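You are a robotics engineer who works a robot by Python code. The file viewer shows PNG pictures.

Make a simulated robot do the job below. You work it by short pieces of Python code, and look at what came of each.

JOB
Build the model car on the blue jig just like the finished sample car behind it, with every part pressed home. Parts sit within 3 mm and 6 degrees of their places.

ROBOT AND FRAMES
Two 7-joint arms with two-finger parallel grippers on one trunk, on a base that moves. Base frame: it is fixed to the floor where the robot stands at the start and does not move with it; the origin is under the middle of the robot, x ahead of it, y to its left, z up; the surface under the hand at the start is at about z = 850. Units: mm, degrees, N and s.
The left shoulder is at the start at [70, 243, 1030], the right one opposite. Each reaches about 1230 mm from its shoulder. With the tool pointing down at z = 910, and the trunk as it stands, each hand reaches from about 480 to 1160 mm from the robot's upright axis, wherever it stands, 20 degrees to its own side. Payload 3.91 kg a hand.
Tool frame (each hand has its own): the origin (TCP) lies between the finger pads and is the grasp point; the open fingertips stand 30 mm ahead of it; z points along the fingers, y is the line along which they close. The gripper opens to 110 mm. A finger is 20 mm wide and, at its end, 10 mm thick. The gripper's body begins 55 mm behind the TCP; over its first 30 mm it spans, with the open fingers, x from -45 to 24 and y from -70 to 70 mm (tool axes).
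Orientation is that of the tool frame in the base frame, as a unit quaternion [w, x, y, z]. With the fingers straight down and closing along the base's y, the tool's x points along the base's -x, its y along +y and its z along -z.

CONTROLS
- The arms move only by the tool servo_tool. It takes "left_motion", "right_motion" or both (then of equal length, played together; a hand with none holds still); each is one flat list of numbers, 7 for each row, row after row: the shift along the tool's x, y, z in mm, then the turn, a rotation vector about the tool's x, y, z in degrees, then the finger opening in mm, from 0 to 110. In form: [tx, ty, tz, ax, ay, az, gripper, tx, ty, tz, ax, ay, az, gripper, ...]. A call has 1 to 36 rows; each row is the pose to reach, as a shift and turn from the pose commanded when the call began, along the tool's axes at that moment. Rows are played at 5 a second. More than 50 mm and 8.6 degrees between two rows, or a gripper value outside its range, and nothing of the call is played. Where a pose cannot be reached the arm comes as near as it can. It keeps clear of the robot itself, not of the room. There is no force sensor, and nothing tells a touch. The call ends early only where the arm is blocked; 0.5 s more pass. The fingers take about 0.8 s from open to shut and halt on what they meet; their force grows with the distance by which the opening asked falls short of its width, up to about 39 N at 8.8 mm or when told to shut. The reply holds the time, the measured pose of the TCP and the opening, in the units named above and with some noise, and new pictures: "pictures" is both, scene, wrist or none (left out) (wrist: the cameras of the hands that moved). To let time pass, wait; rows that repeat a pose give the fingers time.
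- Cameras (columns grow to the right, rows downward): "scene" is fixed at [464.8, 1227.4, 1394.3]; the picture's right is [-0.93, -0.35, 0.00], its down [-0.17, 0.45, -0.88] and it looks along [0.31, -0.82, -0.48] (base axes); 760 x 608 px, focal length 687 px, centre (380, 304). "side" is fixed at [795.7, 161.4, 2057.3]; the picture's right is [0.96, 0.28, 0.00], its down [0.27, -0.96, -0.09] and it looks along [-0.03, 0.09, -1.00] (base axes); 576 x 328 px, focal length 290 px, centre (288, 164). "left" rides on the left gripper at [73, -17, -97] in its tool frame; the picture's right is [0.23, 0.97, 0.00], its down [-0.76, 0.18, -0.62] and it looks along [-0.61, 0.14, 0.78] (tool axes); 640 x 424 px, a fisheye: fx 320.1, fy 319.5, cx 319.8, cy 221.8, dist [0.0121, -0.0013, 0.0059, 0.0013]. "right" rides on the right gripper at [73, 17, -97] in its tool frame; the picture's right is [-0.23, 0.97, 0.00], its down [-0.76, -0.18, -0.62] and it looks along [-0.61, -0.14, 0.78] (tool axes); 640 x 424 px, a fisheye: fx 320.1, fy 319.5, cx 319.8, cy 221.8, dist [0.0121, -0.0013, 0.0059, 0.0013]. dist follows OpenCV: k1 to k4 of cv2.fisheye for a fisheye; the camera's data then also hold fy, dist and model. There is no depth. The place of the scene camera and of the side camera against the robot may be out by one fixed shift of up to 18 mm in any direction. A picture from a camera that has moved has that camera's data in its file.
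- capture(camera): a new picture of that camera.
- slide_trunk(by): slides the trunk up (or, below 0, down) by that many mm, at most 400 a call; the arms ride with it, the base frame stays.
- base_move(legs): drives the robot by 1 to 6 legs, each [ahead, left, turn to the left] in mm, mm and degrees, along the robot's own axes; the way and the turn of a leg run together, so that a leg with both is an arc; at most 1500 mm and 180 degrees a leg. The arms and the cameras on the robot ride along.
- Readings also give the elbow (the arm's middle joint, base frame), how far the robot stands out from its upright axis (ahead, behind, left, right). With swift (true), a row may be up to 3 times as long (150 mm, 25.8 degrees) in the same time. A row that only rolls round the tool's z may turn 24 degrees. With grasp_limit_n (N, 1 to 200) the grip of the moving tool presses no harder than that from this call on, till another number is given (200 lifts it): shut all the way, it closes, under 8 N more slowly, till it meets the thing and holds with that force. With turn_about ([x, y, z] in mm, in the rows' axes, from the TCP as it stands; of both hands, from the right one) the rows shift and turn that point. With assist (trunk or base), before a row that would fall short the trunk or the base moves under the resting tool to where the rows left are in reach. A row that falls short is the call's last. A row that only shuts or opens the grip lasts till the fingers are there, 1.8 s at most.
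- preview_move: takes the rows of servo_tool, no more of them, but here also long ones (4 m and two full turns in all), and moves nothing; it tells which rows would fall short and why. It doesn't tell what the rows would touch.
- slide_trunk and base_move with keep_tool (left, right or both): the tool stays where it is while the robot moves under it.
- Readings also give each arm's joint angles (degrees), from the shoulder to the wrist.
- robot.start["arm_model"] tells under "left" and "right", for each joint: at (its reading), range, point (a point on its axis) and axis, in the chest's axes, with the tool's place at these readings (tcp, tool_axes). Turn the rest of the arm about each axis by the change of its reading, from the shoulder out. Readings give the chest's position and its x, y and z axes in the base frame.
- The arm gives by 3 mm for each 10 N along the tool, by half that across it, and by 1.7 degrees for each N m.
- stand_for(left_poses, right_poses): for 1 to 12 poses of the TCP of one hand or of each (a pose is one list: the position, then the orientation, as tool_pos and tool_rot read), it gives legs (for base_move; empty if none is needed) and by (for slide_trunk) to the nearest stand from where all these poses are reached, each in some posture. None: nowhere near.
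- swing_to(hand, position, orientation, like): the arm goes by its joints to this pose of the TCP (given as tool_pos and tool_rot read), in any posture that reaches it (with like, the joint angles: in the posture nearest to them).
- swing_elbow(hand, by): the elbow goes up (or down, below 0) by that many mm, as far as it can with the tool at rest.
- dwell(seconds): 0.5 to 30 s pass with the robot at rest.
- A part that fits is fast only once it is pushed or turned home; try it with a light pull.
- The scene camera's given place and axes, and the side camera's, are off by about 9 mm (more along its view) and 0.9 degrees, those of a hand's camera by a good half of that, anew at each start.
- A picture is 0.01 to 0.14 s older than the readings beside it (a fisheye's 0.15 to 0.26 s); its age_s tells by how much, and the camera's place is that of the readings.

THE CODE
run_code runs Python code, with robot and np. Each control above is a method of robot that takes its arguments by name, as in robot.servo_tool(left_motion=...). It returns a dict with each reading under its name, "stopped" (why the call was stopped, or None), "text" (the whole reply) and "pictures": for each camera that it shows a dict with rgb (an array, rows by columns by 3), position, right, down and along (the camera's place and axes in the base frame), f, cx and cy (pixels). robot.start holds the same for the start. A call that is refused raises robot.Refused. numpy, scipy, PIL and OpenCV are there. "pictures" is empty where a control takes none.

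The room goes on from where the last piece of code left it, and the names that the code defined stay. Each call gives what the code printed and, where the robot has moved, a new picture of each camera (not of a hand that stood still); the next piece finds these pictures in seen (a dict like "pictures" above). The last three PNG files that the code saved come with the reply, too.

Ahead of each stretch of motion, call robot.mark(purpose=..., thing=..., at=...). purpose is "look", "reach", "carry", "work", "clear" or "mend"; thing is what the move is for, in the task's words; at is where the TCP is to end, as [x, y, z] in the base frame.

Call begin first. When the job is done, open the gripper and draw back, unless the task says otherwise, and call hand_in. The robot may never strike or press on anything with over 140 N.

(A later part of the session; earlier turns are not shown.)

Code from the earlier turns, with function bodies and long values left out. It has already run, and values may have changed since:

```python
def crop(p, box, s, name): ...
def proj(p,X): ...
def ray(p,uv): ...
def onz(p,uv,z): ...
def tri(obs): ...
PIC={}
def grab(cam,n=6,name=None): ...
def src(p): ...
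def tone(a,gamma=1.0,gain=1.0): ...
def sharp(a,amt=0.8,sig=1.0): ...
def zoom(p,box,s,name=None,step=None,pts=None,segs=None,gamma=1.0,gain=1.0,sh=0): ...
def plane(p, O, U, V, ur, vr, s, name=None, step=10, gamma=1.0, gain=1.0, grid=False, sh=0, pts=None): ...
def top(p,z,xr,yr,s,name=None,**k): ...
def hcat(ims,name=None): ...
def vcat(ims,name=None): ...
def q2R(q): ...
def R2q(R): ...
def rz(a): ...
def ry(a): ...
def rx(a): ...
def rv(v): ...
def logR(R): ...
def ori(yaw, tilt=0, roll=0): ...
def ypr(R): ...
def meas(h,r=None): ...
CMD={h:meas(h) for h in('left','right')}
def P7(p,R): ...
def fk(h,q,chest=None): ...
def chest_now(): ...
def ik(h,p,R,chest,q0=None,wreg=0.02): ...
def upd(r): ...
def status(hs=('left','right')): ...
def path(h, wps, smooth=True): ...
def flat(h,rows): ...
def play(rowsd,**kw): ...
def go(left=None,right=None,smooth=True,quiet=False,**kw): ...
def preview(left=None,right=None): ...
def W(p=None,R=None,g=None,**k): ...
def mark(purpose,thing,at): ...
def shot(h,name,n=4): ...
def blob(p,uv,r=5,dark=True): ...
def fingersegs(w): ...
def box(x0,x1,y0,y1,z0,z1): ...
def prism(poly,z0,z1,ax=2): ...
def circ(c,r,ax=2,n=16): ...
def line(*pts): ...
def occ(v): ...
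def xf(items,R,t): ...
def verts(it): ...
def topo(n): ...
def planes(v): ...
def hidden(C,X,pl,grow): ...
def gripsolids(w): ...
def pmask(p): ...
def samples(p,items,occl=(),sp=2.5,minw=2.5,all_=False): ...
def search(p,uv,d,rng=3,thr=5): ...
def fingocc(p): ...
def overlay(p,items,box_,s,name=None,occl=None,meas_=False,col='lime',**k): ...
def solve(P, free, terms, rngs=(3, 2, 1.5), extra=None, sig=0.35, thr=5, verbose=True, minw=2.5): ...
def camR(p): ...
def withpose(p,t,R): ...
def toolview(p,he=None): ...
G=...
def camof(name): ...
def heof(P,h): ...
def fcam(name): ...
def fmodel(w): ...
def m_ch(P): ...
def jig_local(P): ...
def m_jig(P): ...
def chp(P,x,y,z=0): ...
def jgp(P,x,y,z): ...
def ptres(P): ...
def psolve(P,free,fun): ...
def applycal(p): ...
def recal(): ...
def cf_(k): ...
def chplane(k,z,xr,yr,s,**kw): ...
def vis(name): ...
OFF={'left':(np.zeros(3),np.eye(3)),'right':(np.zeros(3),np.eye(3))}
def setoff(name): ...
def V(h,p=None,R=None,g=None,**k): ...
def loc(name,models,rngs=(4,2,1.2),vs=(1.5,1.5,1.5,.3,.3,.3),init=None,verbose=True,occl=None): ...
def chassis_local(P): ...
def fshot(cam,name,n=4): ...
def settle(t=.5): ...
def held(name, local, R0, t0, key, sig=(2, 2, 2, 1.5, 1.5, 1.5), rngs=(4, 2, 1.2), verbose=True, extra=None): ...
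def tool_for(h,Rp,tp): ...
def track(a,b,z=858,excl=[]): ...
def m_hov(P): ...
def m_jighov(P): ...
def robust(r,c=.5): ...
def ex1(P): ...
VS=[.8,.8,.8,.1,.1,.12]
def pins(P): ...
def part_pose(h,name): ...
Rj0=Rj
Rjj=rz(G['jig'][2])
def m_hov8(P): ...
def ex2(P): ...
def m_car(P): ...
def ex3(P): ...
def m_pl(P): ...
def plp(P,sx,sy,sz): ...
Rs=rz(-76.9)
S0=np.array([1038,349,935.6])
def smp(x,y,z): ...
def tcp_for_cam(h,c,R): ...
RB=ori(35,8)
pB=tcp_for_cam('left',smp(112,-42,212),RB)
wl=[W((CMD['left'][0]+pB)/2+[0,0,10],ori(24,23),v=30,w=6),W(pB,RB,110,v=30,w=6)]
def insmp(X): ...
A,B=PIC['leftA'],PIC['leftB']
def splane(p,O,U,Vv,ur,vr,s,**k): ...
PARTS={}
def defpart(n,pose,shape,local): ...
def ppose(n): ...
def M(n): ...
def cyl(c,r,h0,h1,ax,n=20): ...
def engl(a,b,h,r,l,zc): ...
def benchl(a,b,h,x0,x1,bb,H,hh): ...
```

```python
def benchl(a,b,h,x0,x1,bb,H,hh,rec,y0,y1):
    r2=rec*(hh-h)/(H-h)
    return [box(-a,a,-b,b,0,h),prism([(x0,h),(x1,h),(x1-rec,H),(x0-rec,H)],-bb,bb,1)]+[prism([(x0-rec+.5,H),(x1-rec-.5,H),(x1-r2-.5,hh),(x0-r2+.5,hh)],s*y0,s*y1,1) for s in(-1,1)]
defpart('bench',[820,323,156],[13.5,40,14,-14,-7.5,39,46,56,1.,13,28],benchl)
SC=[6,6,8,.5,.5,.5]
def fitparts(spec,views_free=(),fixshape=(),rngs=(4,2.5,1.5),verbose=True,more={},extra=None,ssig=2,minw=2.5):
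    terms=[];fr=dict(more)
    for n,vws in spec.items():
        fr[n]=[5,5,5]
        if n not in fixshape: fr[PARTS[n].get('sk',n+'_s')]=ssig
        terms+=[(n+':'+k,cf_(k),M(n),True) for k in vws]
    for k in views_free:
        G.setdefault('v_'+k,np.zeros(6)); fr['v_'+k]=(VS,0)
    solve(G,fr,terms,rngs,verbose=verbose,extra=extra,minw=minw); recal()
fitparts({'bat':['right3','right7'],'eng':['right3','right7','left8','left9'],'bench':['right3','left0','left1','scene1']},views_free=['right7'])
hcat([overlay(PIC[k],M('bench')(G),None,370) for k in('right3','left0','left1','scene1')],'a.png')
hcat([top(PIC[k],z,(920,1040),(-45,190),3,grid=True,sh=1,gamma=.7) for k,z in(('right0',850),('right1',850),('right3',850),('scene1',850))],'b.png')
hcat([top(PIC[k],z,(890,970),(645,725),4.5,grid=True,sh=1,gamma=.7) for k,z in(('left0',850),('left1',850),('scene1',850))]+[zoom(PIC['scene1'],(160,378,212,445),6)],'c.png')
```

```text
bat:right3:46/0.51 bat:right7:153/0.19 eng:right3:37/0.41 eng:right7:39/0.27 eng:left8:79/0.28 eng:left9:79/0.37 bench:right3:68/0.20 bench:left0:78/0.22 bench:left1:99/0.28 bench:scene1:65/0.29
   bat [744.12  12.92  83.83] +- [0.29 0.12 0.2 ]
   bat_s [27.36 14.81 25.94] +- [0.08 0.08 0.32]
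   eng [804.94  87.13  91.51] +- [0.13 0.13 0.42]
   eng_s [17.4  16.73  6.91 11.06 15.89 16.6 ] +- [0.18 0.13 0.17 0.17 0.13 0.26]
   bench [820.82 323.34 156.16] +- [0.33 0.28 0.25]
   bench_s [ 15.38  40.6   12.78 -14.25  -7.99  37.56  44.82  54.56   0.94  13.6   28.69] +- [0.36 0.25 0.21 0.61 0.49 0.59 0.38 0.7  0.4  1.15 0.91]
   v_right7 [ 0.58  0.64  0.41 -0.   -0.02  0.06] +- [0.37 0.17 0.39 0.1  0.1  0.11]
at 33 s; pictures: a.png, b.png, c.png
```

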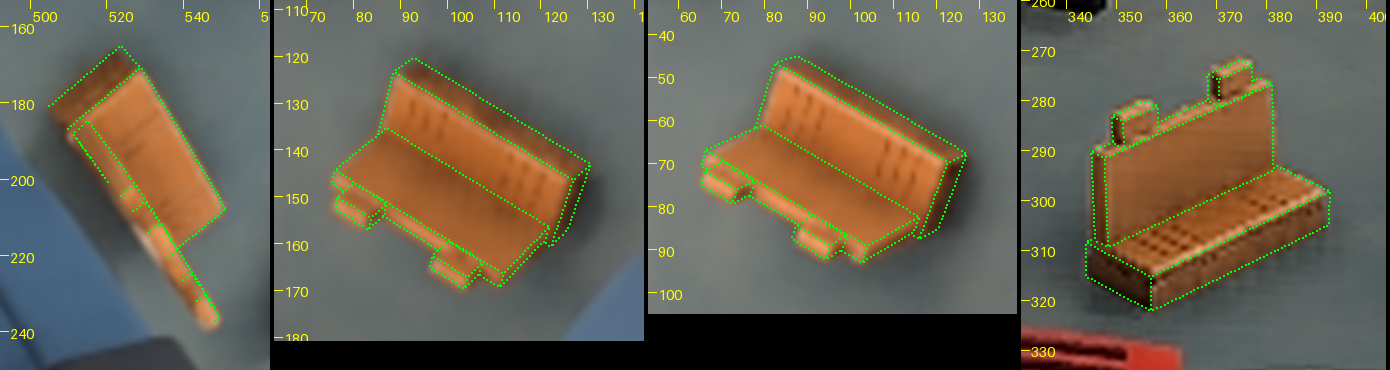

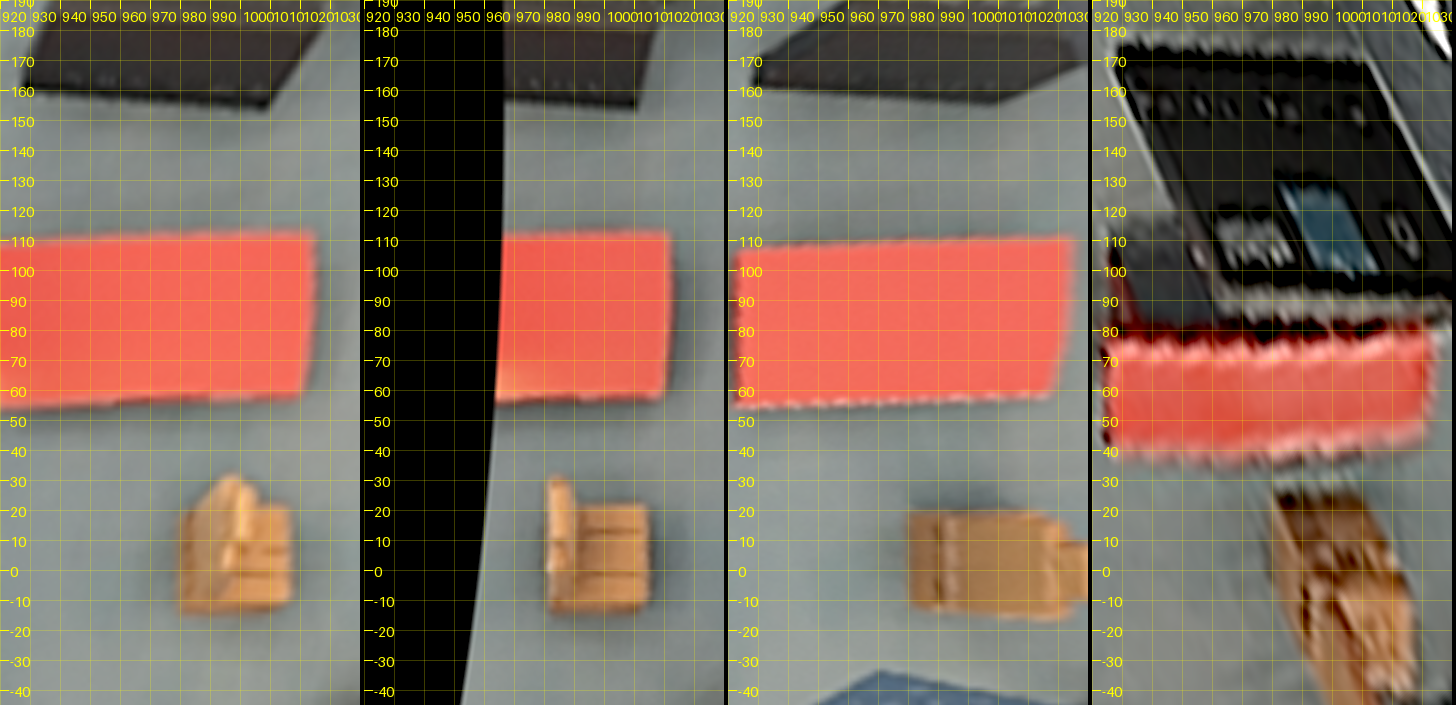

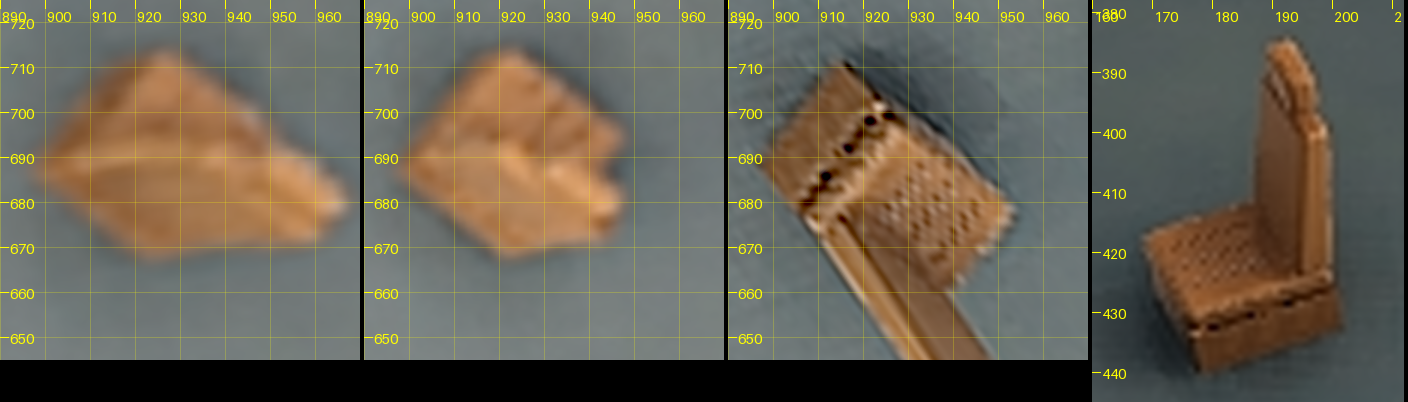

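```python
G['rib']=np.array([-126.5,-63.3,17.9,63.8,102.8,17.9,2.2,5.5,107.2,116.8,8,29.5])
def ribs_local(P):
    xa,xb,yb,xc,xd,ye,t,h,xe,xg,hg,yg=P['rib']; t=t/2
    s=[box(x-t,x+t,-11,11,0,h) for x in(xa,xb,xc,xd)]
    for sg in(-1,1): s+=[box((xa+xb)/2-16.5,(xa+xb)/2+16.5,sg*yb-t,sg*yb+t,0,h),box((xc+xd)/2-11,(xc+xd)/2+11,sg*ye-t,sg*ye+t,0,h),box((xe+xg)/2-3.5,(xe+xg)/2+3.5,sg*yg-t,sg*yg+t,0,hg)]
    s+=[box(x-t,x+t,-23,23,0,hg) for x in(xe,xg)]
    return s
def chR(k,z,xr,yr,s,**kw):
    R=rz(G['ch'][2]); return plane(PIC[k],chp(G,0,0,z),R[:,0],R[:,1],xr,yr,s,**kw)
def carR(): return rv(G['car'][3:])@Rjj
def carp(x,y,z): return G['car'][:3]+carR()@np.array([x,y,z],float)
def carplane(k,z,xr,yr,s,**kw):
    R=carR(); return plane(PIC[k],carp(0,0,z),R[:,0],R[:,1],xr,yr,s,**kw)
hcat([chR('left2',0,(-140,-55),(-40,40),8,grid=True,sh=1,step=5),carplane('left9',0,(-140,-55),(-40,40),8,grid=True,sh=1,step=5)],'a.png')
hcat([carplane('right6',0,(55,135),(-40,40),8.5,grid=True,sh=1,step=5),carplane('left9',0,(55,135),(-40,40),8.5,grid=True,sh=1,step=5)],'b.png')
hcat([carplane('right6',8,(55,135),(-40,40),8.5,grid=True,sh=1,step=5),chR('left2',0,(55,135),(-40,40),8.5,grid=True,sh=1,step=5)],'c.png')
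```

```text
at 33 s; pictures: a.png, b.png, c.png
```

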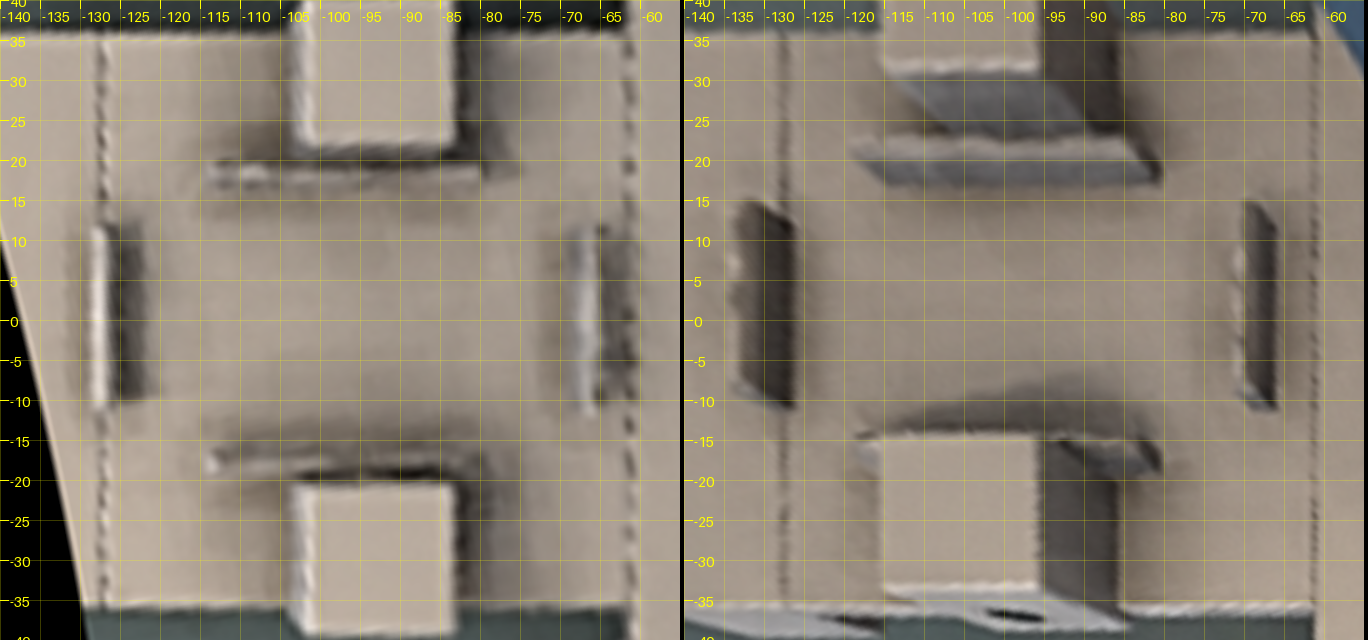

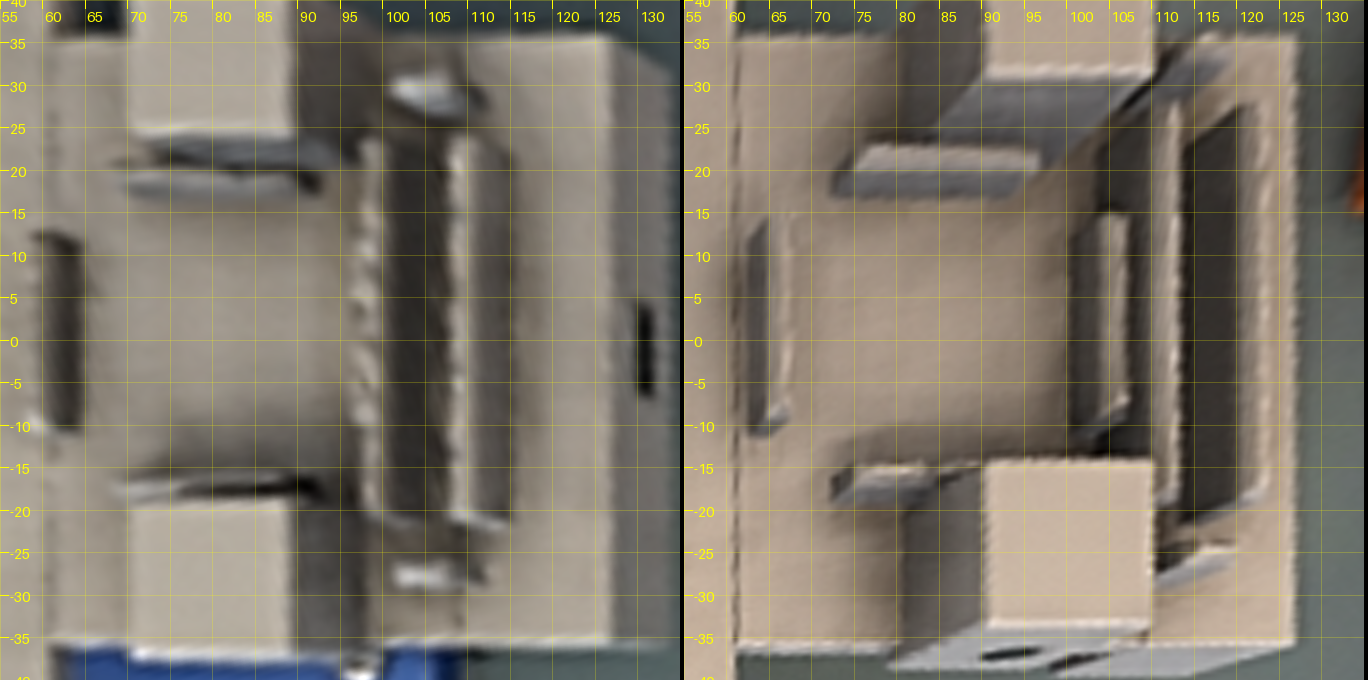

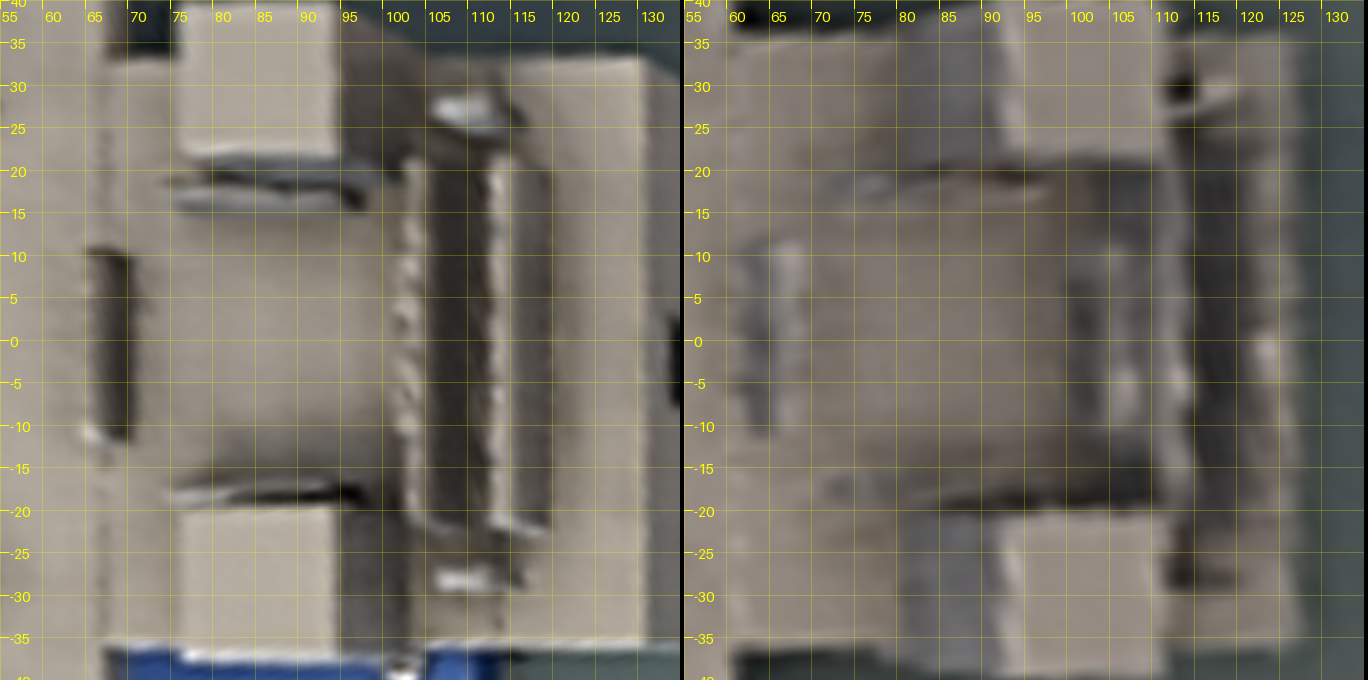

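```python
def onplane(p,uv,O,N):
    d=ray(p,uv)[0]; return p['position']+d*((O-p['position'])@N/(d@N))
Rc=rz(G['ch'][2]); O=chp(G,0,0,0)
for uv in((279,485.3),(441.3,532)):
    b=blob(PIC['scene0'],uv,3.6); print('axle hole',Rc.T@(onplane(PIC['scene0'],b,chp(G,0,37.86,0),Rc[:,1])-O))
hcat([plane(PIC['scene0'],chp(G,0,37.86,0),Rc[:,0],[0,0,1],r,(-8,18),14,step=5,grid=True) for r in((75,105),(-110,-80))]+
     [plane(PIC['right6'],carp(126.82,0,0),carR()[:,1],[0,0,1],(-20,20),(-18,3),14,step=5,grid=True)],'a.png')
Rv=rv(G['hov'][3:])@Rj0
plane(PIC['scene5'],G['hov'][:3]+Rv@[-145.48,0,0],Rv[:,1],[0,0,1],(-40,40),(-18,3),14,step=5,grid=True).save('b.png')
hcat([top(PIC[k],882,(675,835),(-235,-70),4.5,grid=True,sh=1,gamma=.7) for k in('right3','right7')],'c.png')
```

```text
axle hole [89.68 37.86  4.66]
axle hole [-94.46  37.86   4.74]
at 33 s; pictures: a.png, b.png, c.png
```

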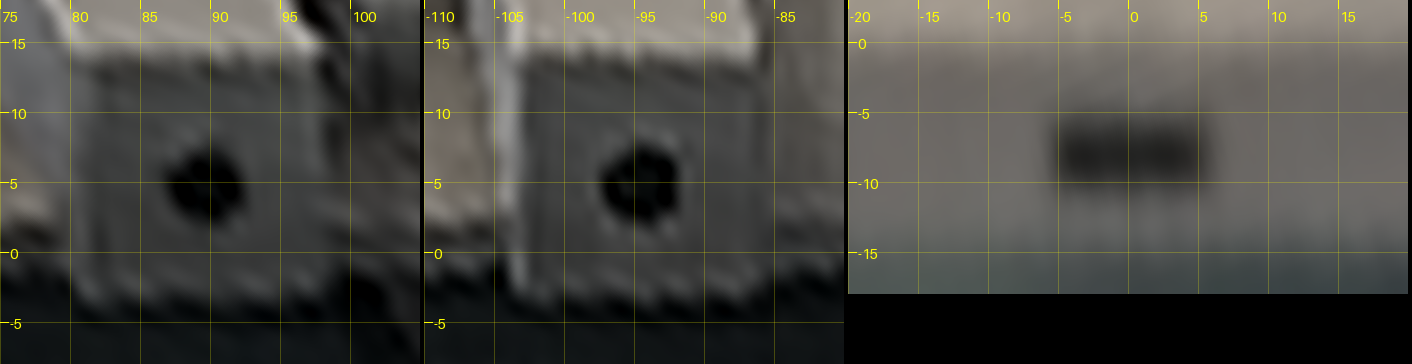

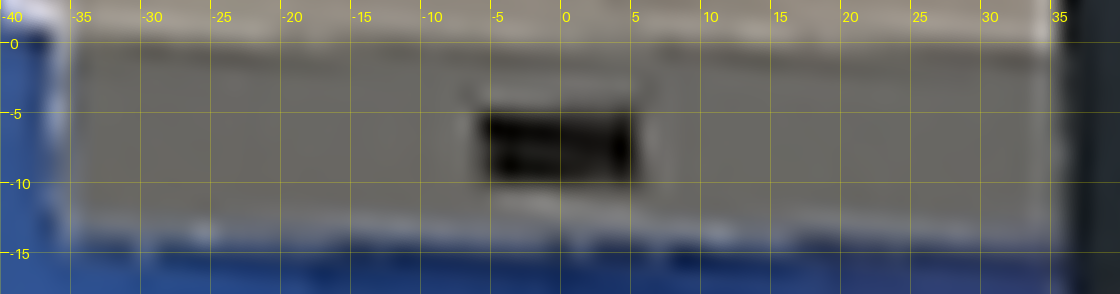

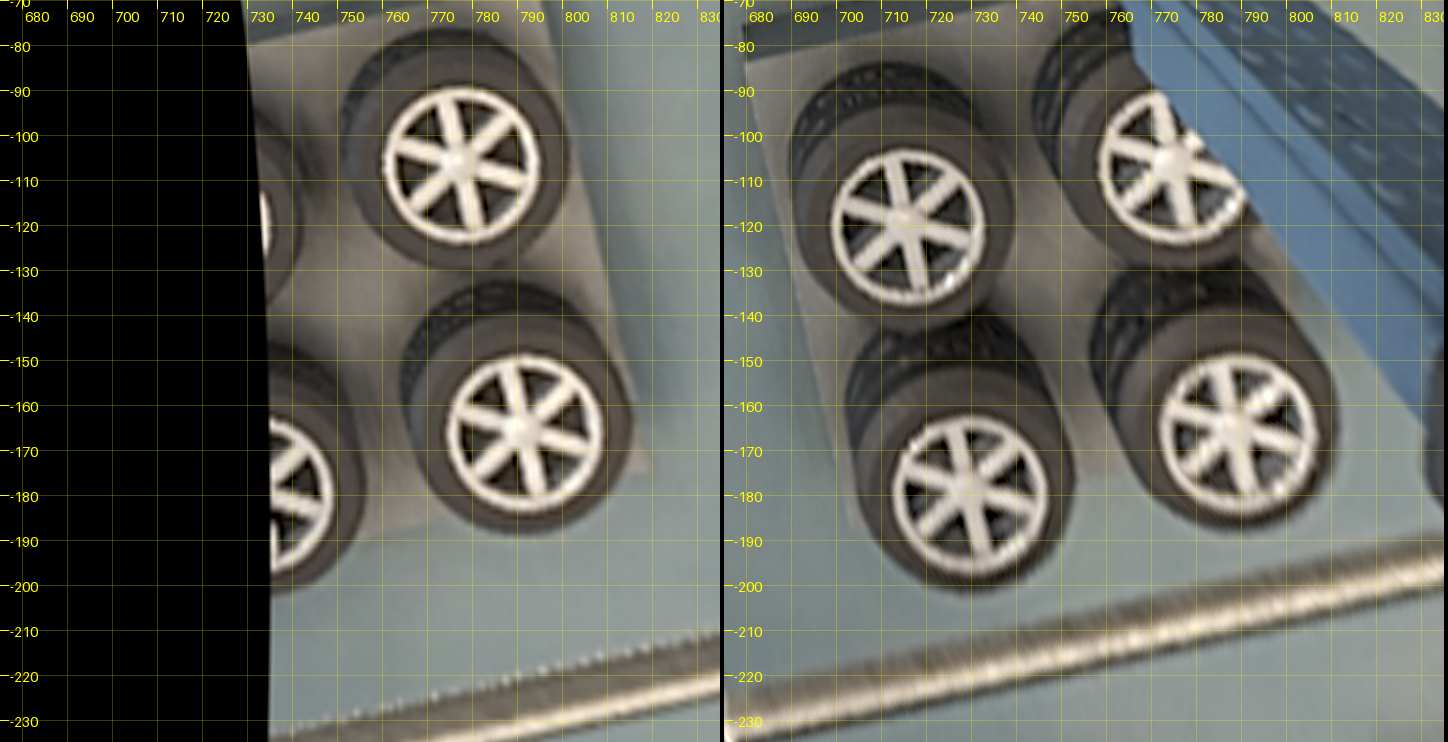

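```python
def seatl(a,b,h,x0,x1,bb,H,hh,rec,y1):
    r2=rec*(hh-h)/(H-h)
    return [box(-a,a,-b,b,0,h),prism([(x0,h),(x1,h),(x1-rec,H),(x0-rec,H)],-bb,bb,1),prism([(x0-rec+.5,H),(x1-rec-.5,H),(x1-r2-.5,hh),(x0-r2+.5,hh)],-y1,y1,1)]
defpart('seatA',[919,689,52],[15,15.5,17,-14.5,-8,15,58,68,1,8],seatl)
defpart('seatB',[993,3.5,-2],[0],seatl)
PARTS['seatB']=dict(local=PARTS['seatA']['local'],m=lambda P:xf(PARTS['seatA']['local'](P),rz(P['seatB'][2]),np.r_[P['seatB'][:2],P['tz']]),sk='seatA_s')
defpart('dash',[966,164.5,-95],[4.5,41,42],lambda a,b,h:[box(-a,a,-b,b,0,h)])
X,e=tri([(PIC['right0'],(423.8,210.5)),(PIC['right1'],(419.3,144))]); print(X,e)
defpart('con',[1150,-19,103],[17,6.5,22],lambda a,b,h:[box(-a,a,-b,b,0,h),occ(box(-3,3,-3,3,h,h+14))])
hcat([overlay(PIC[k],M('seatA')(G),None,370) for k in('left0','left1','leftB','scene1')],'a.png')
hcat([overlay(PIC[k],M('seatB')(G),None,370) for k in('right0','right1','right3','scene1')],'b.png')
hcat([overlay(PIC[k],M('dash')(G),None,300,gamma=.6) for k in('right0','left1','right3','scene1')]+[overlay(PIC[k],M('con')(G),None,240) for k in('right0','right1')],'c.png')
```

```text
[1163.    -23.76  871.32] [array([-0.1,  0. ]), array([ 0.1, -0. ])]
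at 33 s; pictures: a.png, b.png, c.png
```

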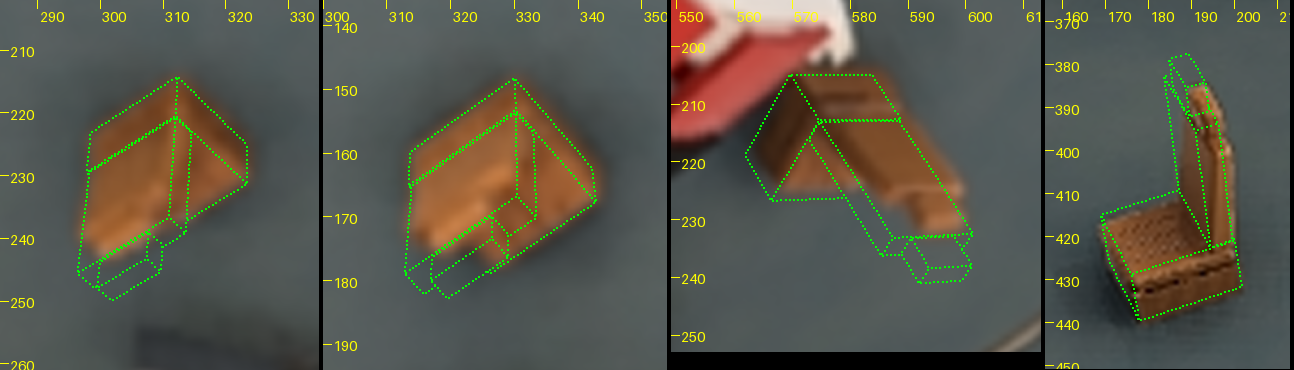

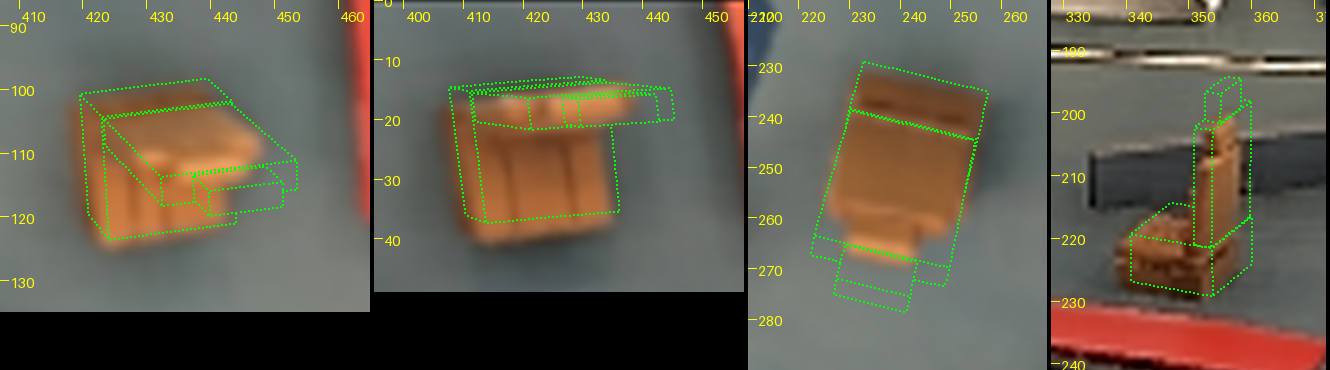

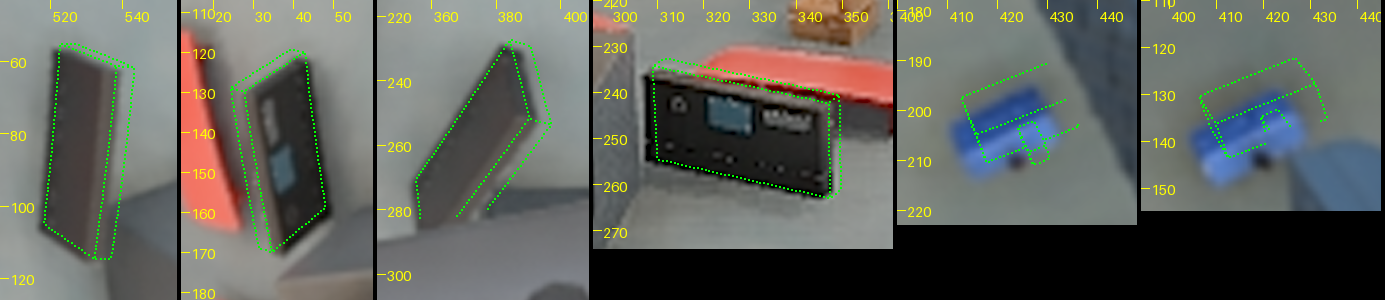

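```python
G['seatA_s']=np.array([15,15.5,13.5,-14.5,-8,14.5,47,56,1.5,8]); G['seatA']=np.array([919,689,46.]); G['seatB']=np.array([995,2.5,-2.])
G['dash']=np.array([966.5,163.5,-95]); G['dash_s']=np.array([4,41.5,39.]); G['con']=np.array([1163.5,-24,103]); G['con_s']=np.array([15,6,16.])
fitparts({'seatA':['left0','left1','leftB','scene1'],'seatB':['right0','right1','right3'],'dash':['right0','left1','right3','left0'],'con':['right0','right1']},views_free=['leftB','right0','right1'],rngs=(3,2,1.5),minw=2)
hcat([overlay(PIC[k],M('seatA')(G),None,370) for k in('left0','left1','leftB','scene1')],'a.png')
hcat([overlay(PIC[k],M('seatB')(G),None,370) for k in('right0','right1','right3','scene1')],'b.png')
hcat([overlay(PIC[k],M('dash')(G),None,300,gamma=.6) for k in('right0','left1','right3','scene1')]+[overlay(PIC[k],M('con')(G),None,240) for k in('right0','right1')],'c.png')
A,B=PIC['leftA'],PIC['leftB']
print(tri([(PIC['right7'],(607.3,350)),(PIC['scene0'],(286.9,225.7)),(PIC['left1'],(51.5,193)),(PIC['right1'],(609.5,35.5)),(PIC['right0'],(599.6,120))]))
print(tri([(A,(520,16.3)),(PIC['scene0'],(255.7,271.4))]))
```

```text
seatA:left0:28/0.13 seatA:left1:43/0.46 seatA:leftB:36/0.67 seatA:scene1:65/0.62 seatB:right0:49/0.26 seatB:right1:46/0.57 seatB:right3:62/0.34 dash:right0:61/0.34 dash:left1:48/0.87 dash:right3:54/0.95 dash:left0:41/0.53 con:right0:20/0.12 con:right1:22/0.17
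   seatA [918.74 689.92  52.37] +- [0.27 0.22 0.86]
   seatA_s [ 15.66  15.9   13.43 -15.78 -11.78  15.41  46.6   56.     0.35   8.05] +- [0.17 0.18 0.31 0.28 0.47 0.3  0.6  2.   0.41 0.52]
   seatB [995.36   3.51  -0.24] +- [0.35 0.24 0.77]
   dash [970.86 163.96 -93.71] +- [0.39 0.21 0.39]
   dash_s [ 5.14 40.17 37.43] +- [0.17 0.41 0.3 ]
   con [1160.08  -22.99  108.04] +- [0.69 0.6  1.67]
   con_s [16.91  6.28 17.29] +- [0.44 0.37 0.77]
   v_leftB [ 0.89  0.36  0.19  0.03 -0.03 -0.16] +- [0.65 0.74 0.67 0.08 0.09 0.09]
   v_right0 [-0.21  0.87  0.58  0.14 -0.02 -0.03] +- [0.55 0.59 0.67 0.07 0.08 0.1 ]
   v_right1 [-0.52  1.03  0.04  0.1   0.05  0.02] +- [0.56 0.56 0.73 0.08 0.08 0.11]
(array([1003.44,  254.15,  944.53]), [array([ 0.2, -1.2]), array([-0.2, -0.3]), array([-0.4, -1.2]), array([0.7, 1. ]), array([-0.1,  0.7])])
(array([960.56, 431.49, 943.91]), [array([-0.5,  1.1]), array([0.5, 0.2])])
at 33 s; pictures: a.png, b.png, c.png
```

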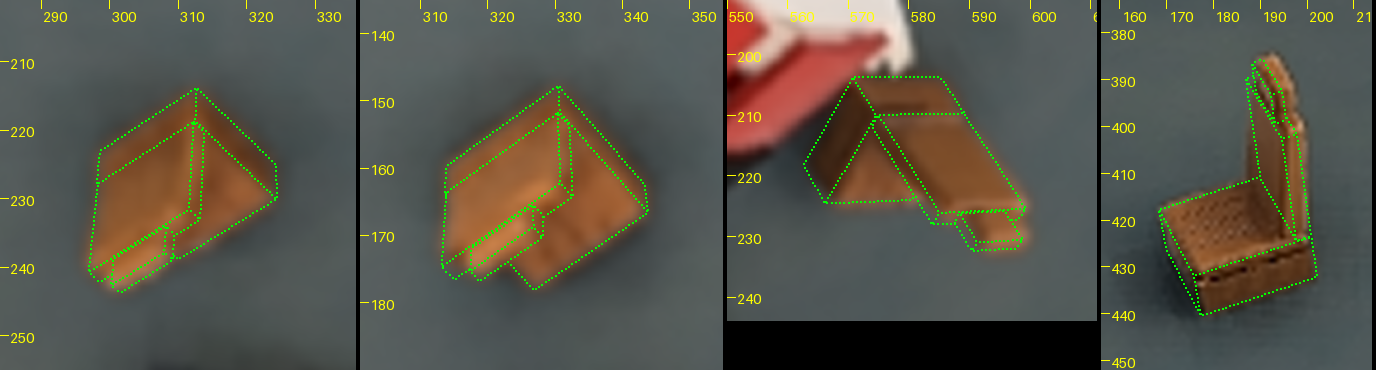

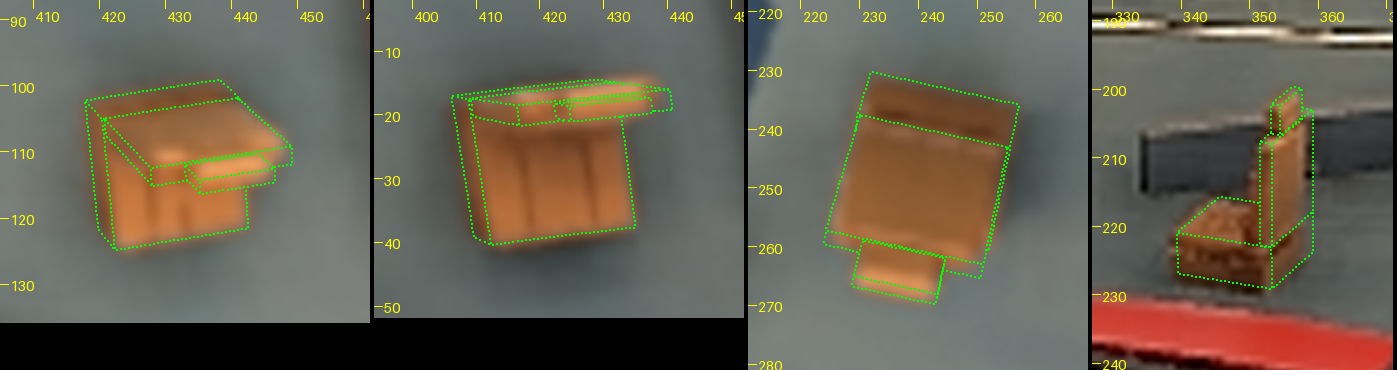

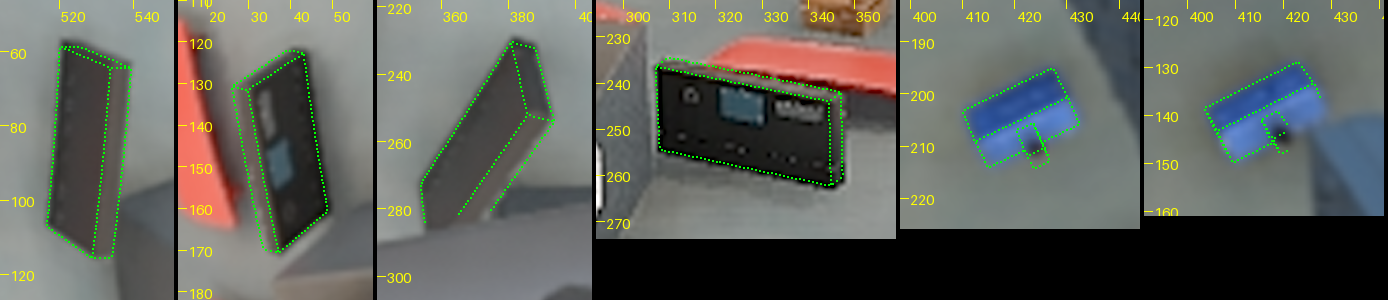

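```python
print(insmp([1003.44,254.15,944.53]),insmp([960.56,431.49,943.91]))
G['smp']=np.r_[smp(-3,-1,3.6),-76.7]
G['so']=np.array([-36.5,14,46,21.4,24.3,-55.5])   # bench x, seat x, dash x, console x, seat y, wheel face y
G['seatA_s'][3:5]=[-15.3,-9]
def sample_local(P):
    bx,sx,dx,cx,sy,wy=P['so']; I=np.eye(3)
    s=chassis_local(P)[:9]+xf(PARTS['bench']['local'](P),I,np.array([bx,0,0]))+xf(PARTS['dash']['local'](P),I,np.array([dx,0,0]))+xf(PARTS['con']['local'](P),I,np.array([cx,0,0]))
    for g in(-1,1): s+=xf(PARTS['seatA']['local'](P),I,np.array([sx,g*sy,0]))
    s+=xf(PARTS['bat']['local'](P),I,np.array([-97.2,0,0]))+xf(PARTS['eng']['local'](P),I,np.array([82.5,0,0]))
    s+=[circ((x,wy,4.8),17.2,1,24) for x in(89.45,-94.7)]+[box(-17.7,-11.8,-50,50,0,6)]
    return s
def m_smp(P): return xf(sample_local(P),rz(P['smp'][3]),P['smp'][:3])
overlay(A,m_smp(G),(195,0,560,130),4.2,'a.png',gamma=.7)
overlay(B,m_smp(G),(330,40,520,210),6,'b.png',gamma=.7)
```

```text
[ 84.55 -55.16   8.93] [-97.9  -56.73   8.31]
at 33 s; pictures: a.png, b.png
```

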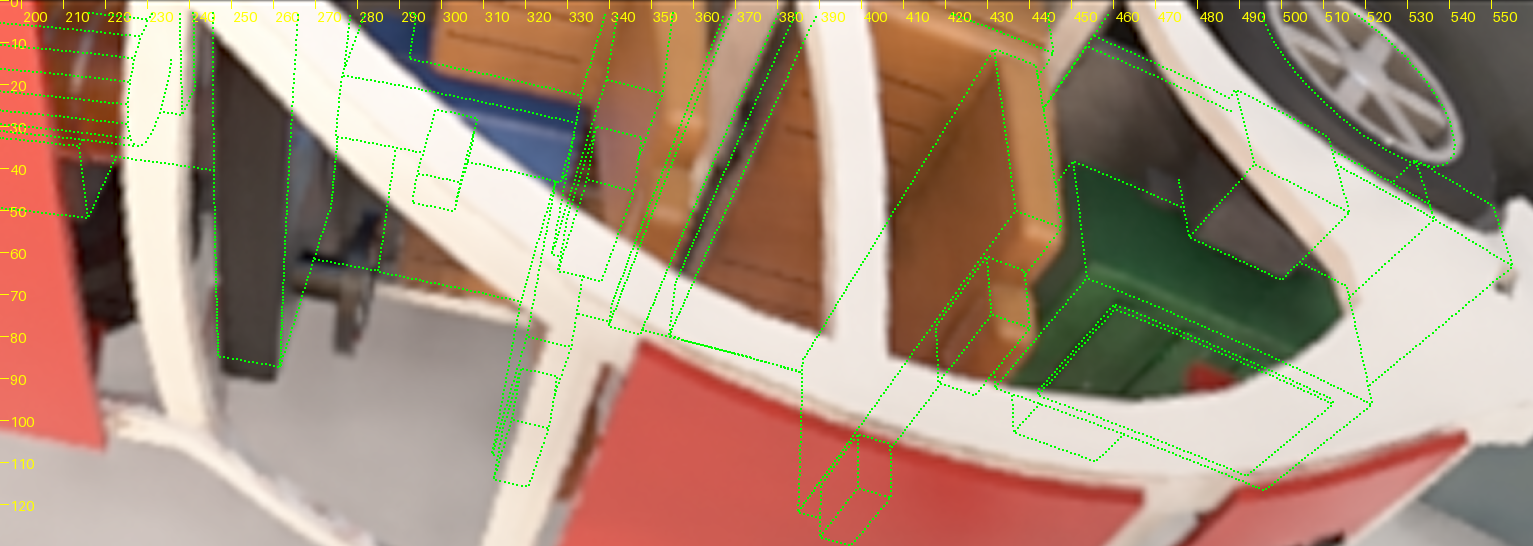

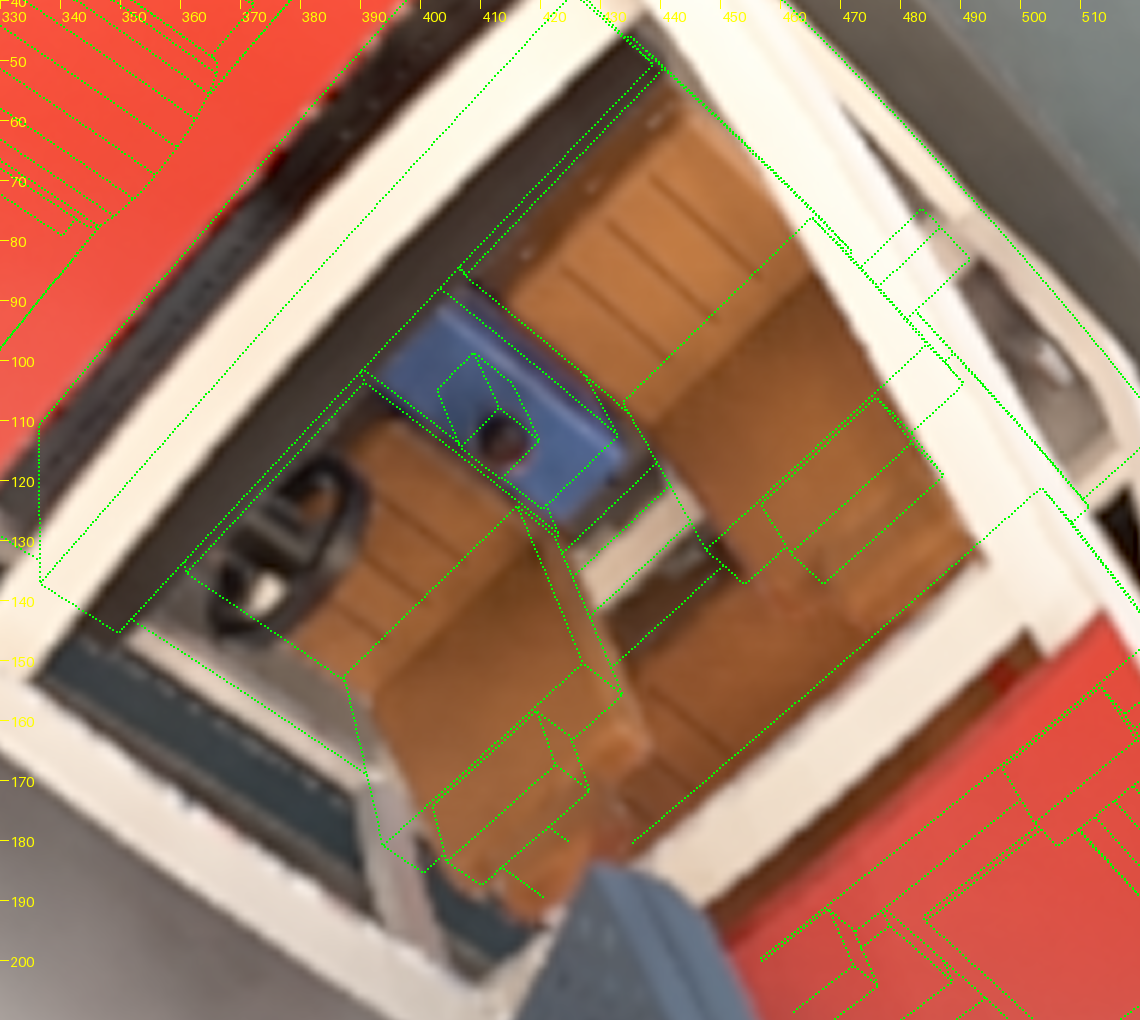

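```python
setoff('right7')
OFF['left']=(np.array([0.8,0,-1.5]),np.eye(3))
Rb,tb_=ppose('bench'); gb=tb_+Rb@[-11.5,0,0]; print(gb)
Rg_b=ori(G['bench'][2]+90-360)
Rbat,tbat=ppose('bat'); gbat=tbat+[0,0,38]; Rg_bat=ori(G['bat'][2]-90)
mark('reach','rear bench',[gb[0],gb[1],965])
wl=[W([1000,295,1085],ori(10,4)),W([900,305,1060],ori(-45)),V('left',[gb[0],gb[1],1000],ori(-100),40),V('left',[gb[0],gb[1],962],Rg_b,22,v=20)]
preview(left=wl)
go(left=wl,right=[V('right',gbat+[0,0,25],Rg_bat,70,v=10),V('right',gbat,Rg_bat,68,v=8)]); settle()
shot('left','left11'); shot('right','right8')
hcat([overlay(PIC['left11'],M('bench')(G),(200,40,430,260),3.5),overlay(PIC['right8'],M('bat')(G),(220,110,420,260),3.5)],'a.png')
```

```text
vis right7 [746.01  11.24 936.63] [-4.19  0.06  0.15] cmd-vis [-0.01  0.76 -1.63] [-0.14  0.07  0.19] read-vis [-0.31 -1.04 -0.43] [-0.15 -0.05  0.17]
[831.34 318.69 849.81]
left every row is in reach
left [831.9 318.2 961.6] [-113.67    0.06    0.1 ] w 22.1 | err [-0.24 -0.49  1.1 ] [-0.1  -0.06  0.17] | q [102.  60. -91. 112.  99. -96. -61.]
right [745.5  13.4 887.8] [-5.73  0.23 -0.1 ] w 68.1 | err [ 1.39 -0.28  1.62] [ 0.02 -0.29  0.25] | q [102.  30. -97. 119. -82.  84. -87.]
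at 38 s; pictures: scene, right, left, side, a.png
```

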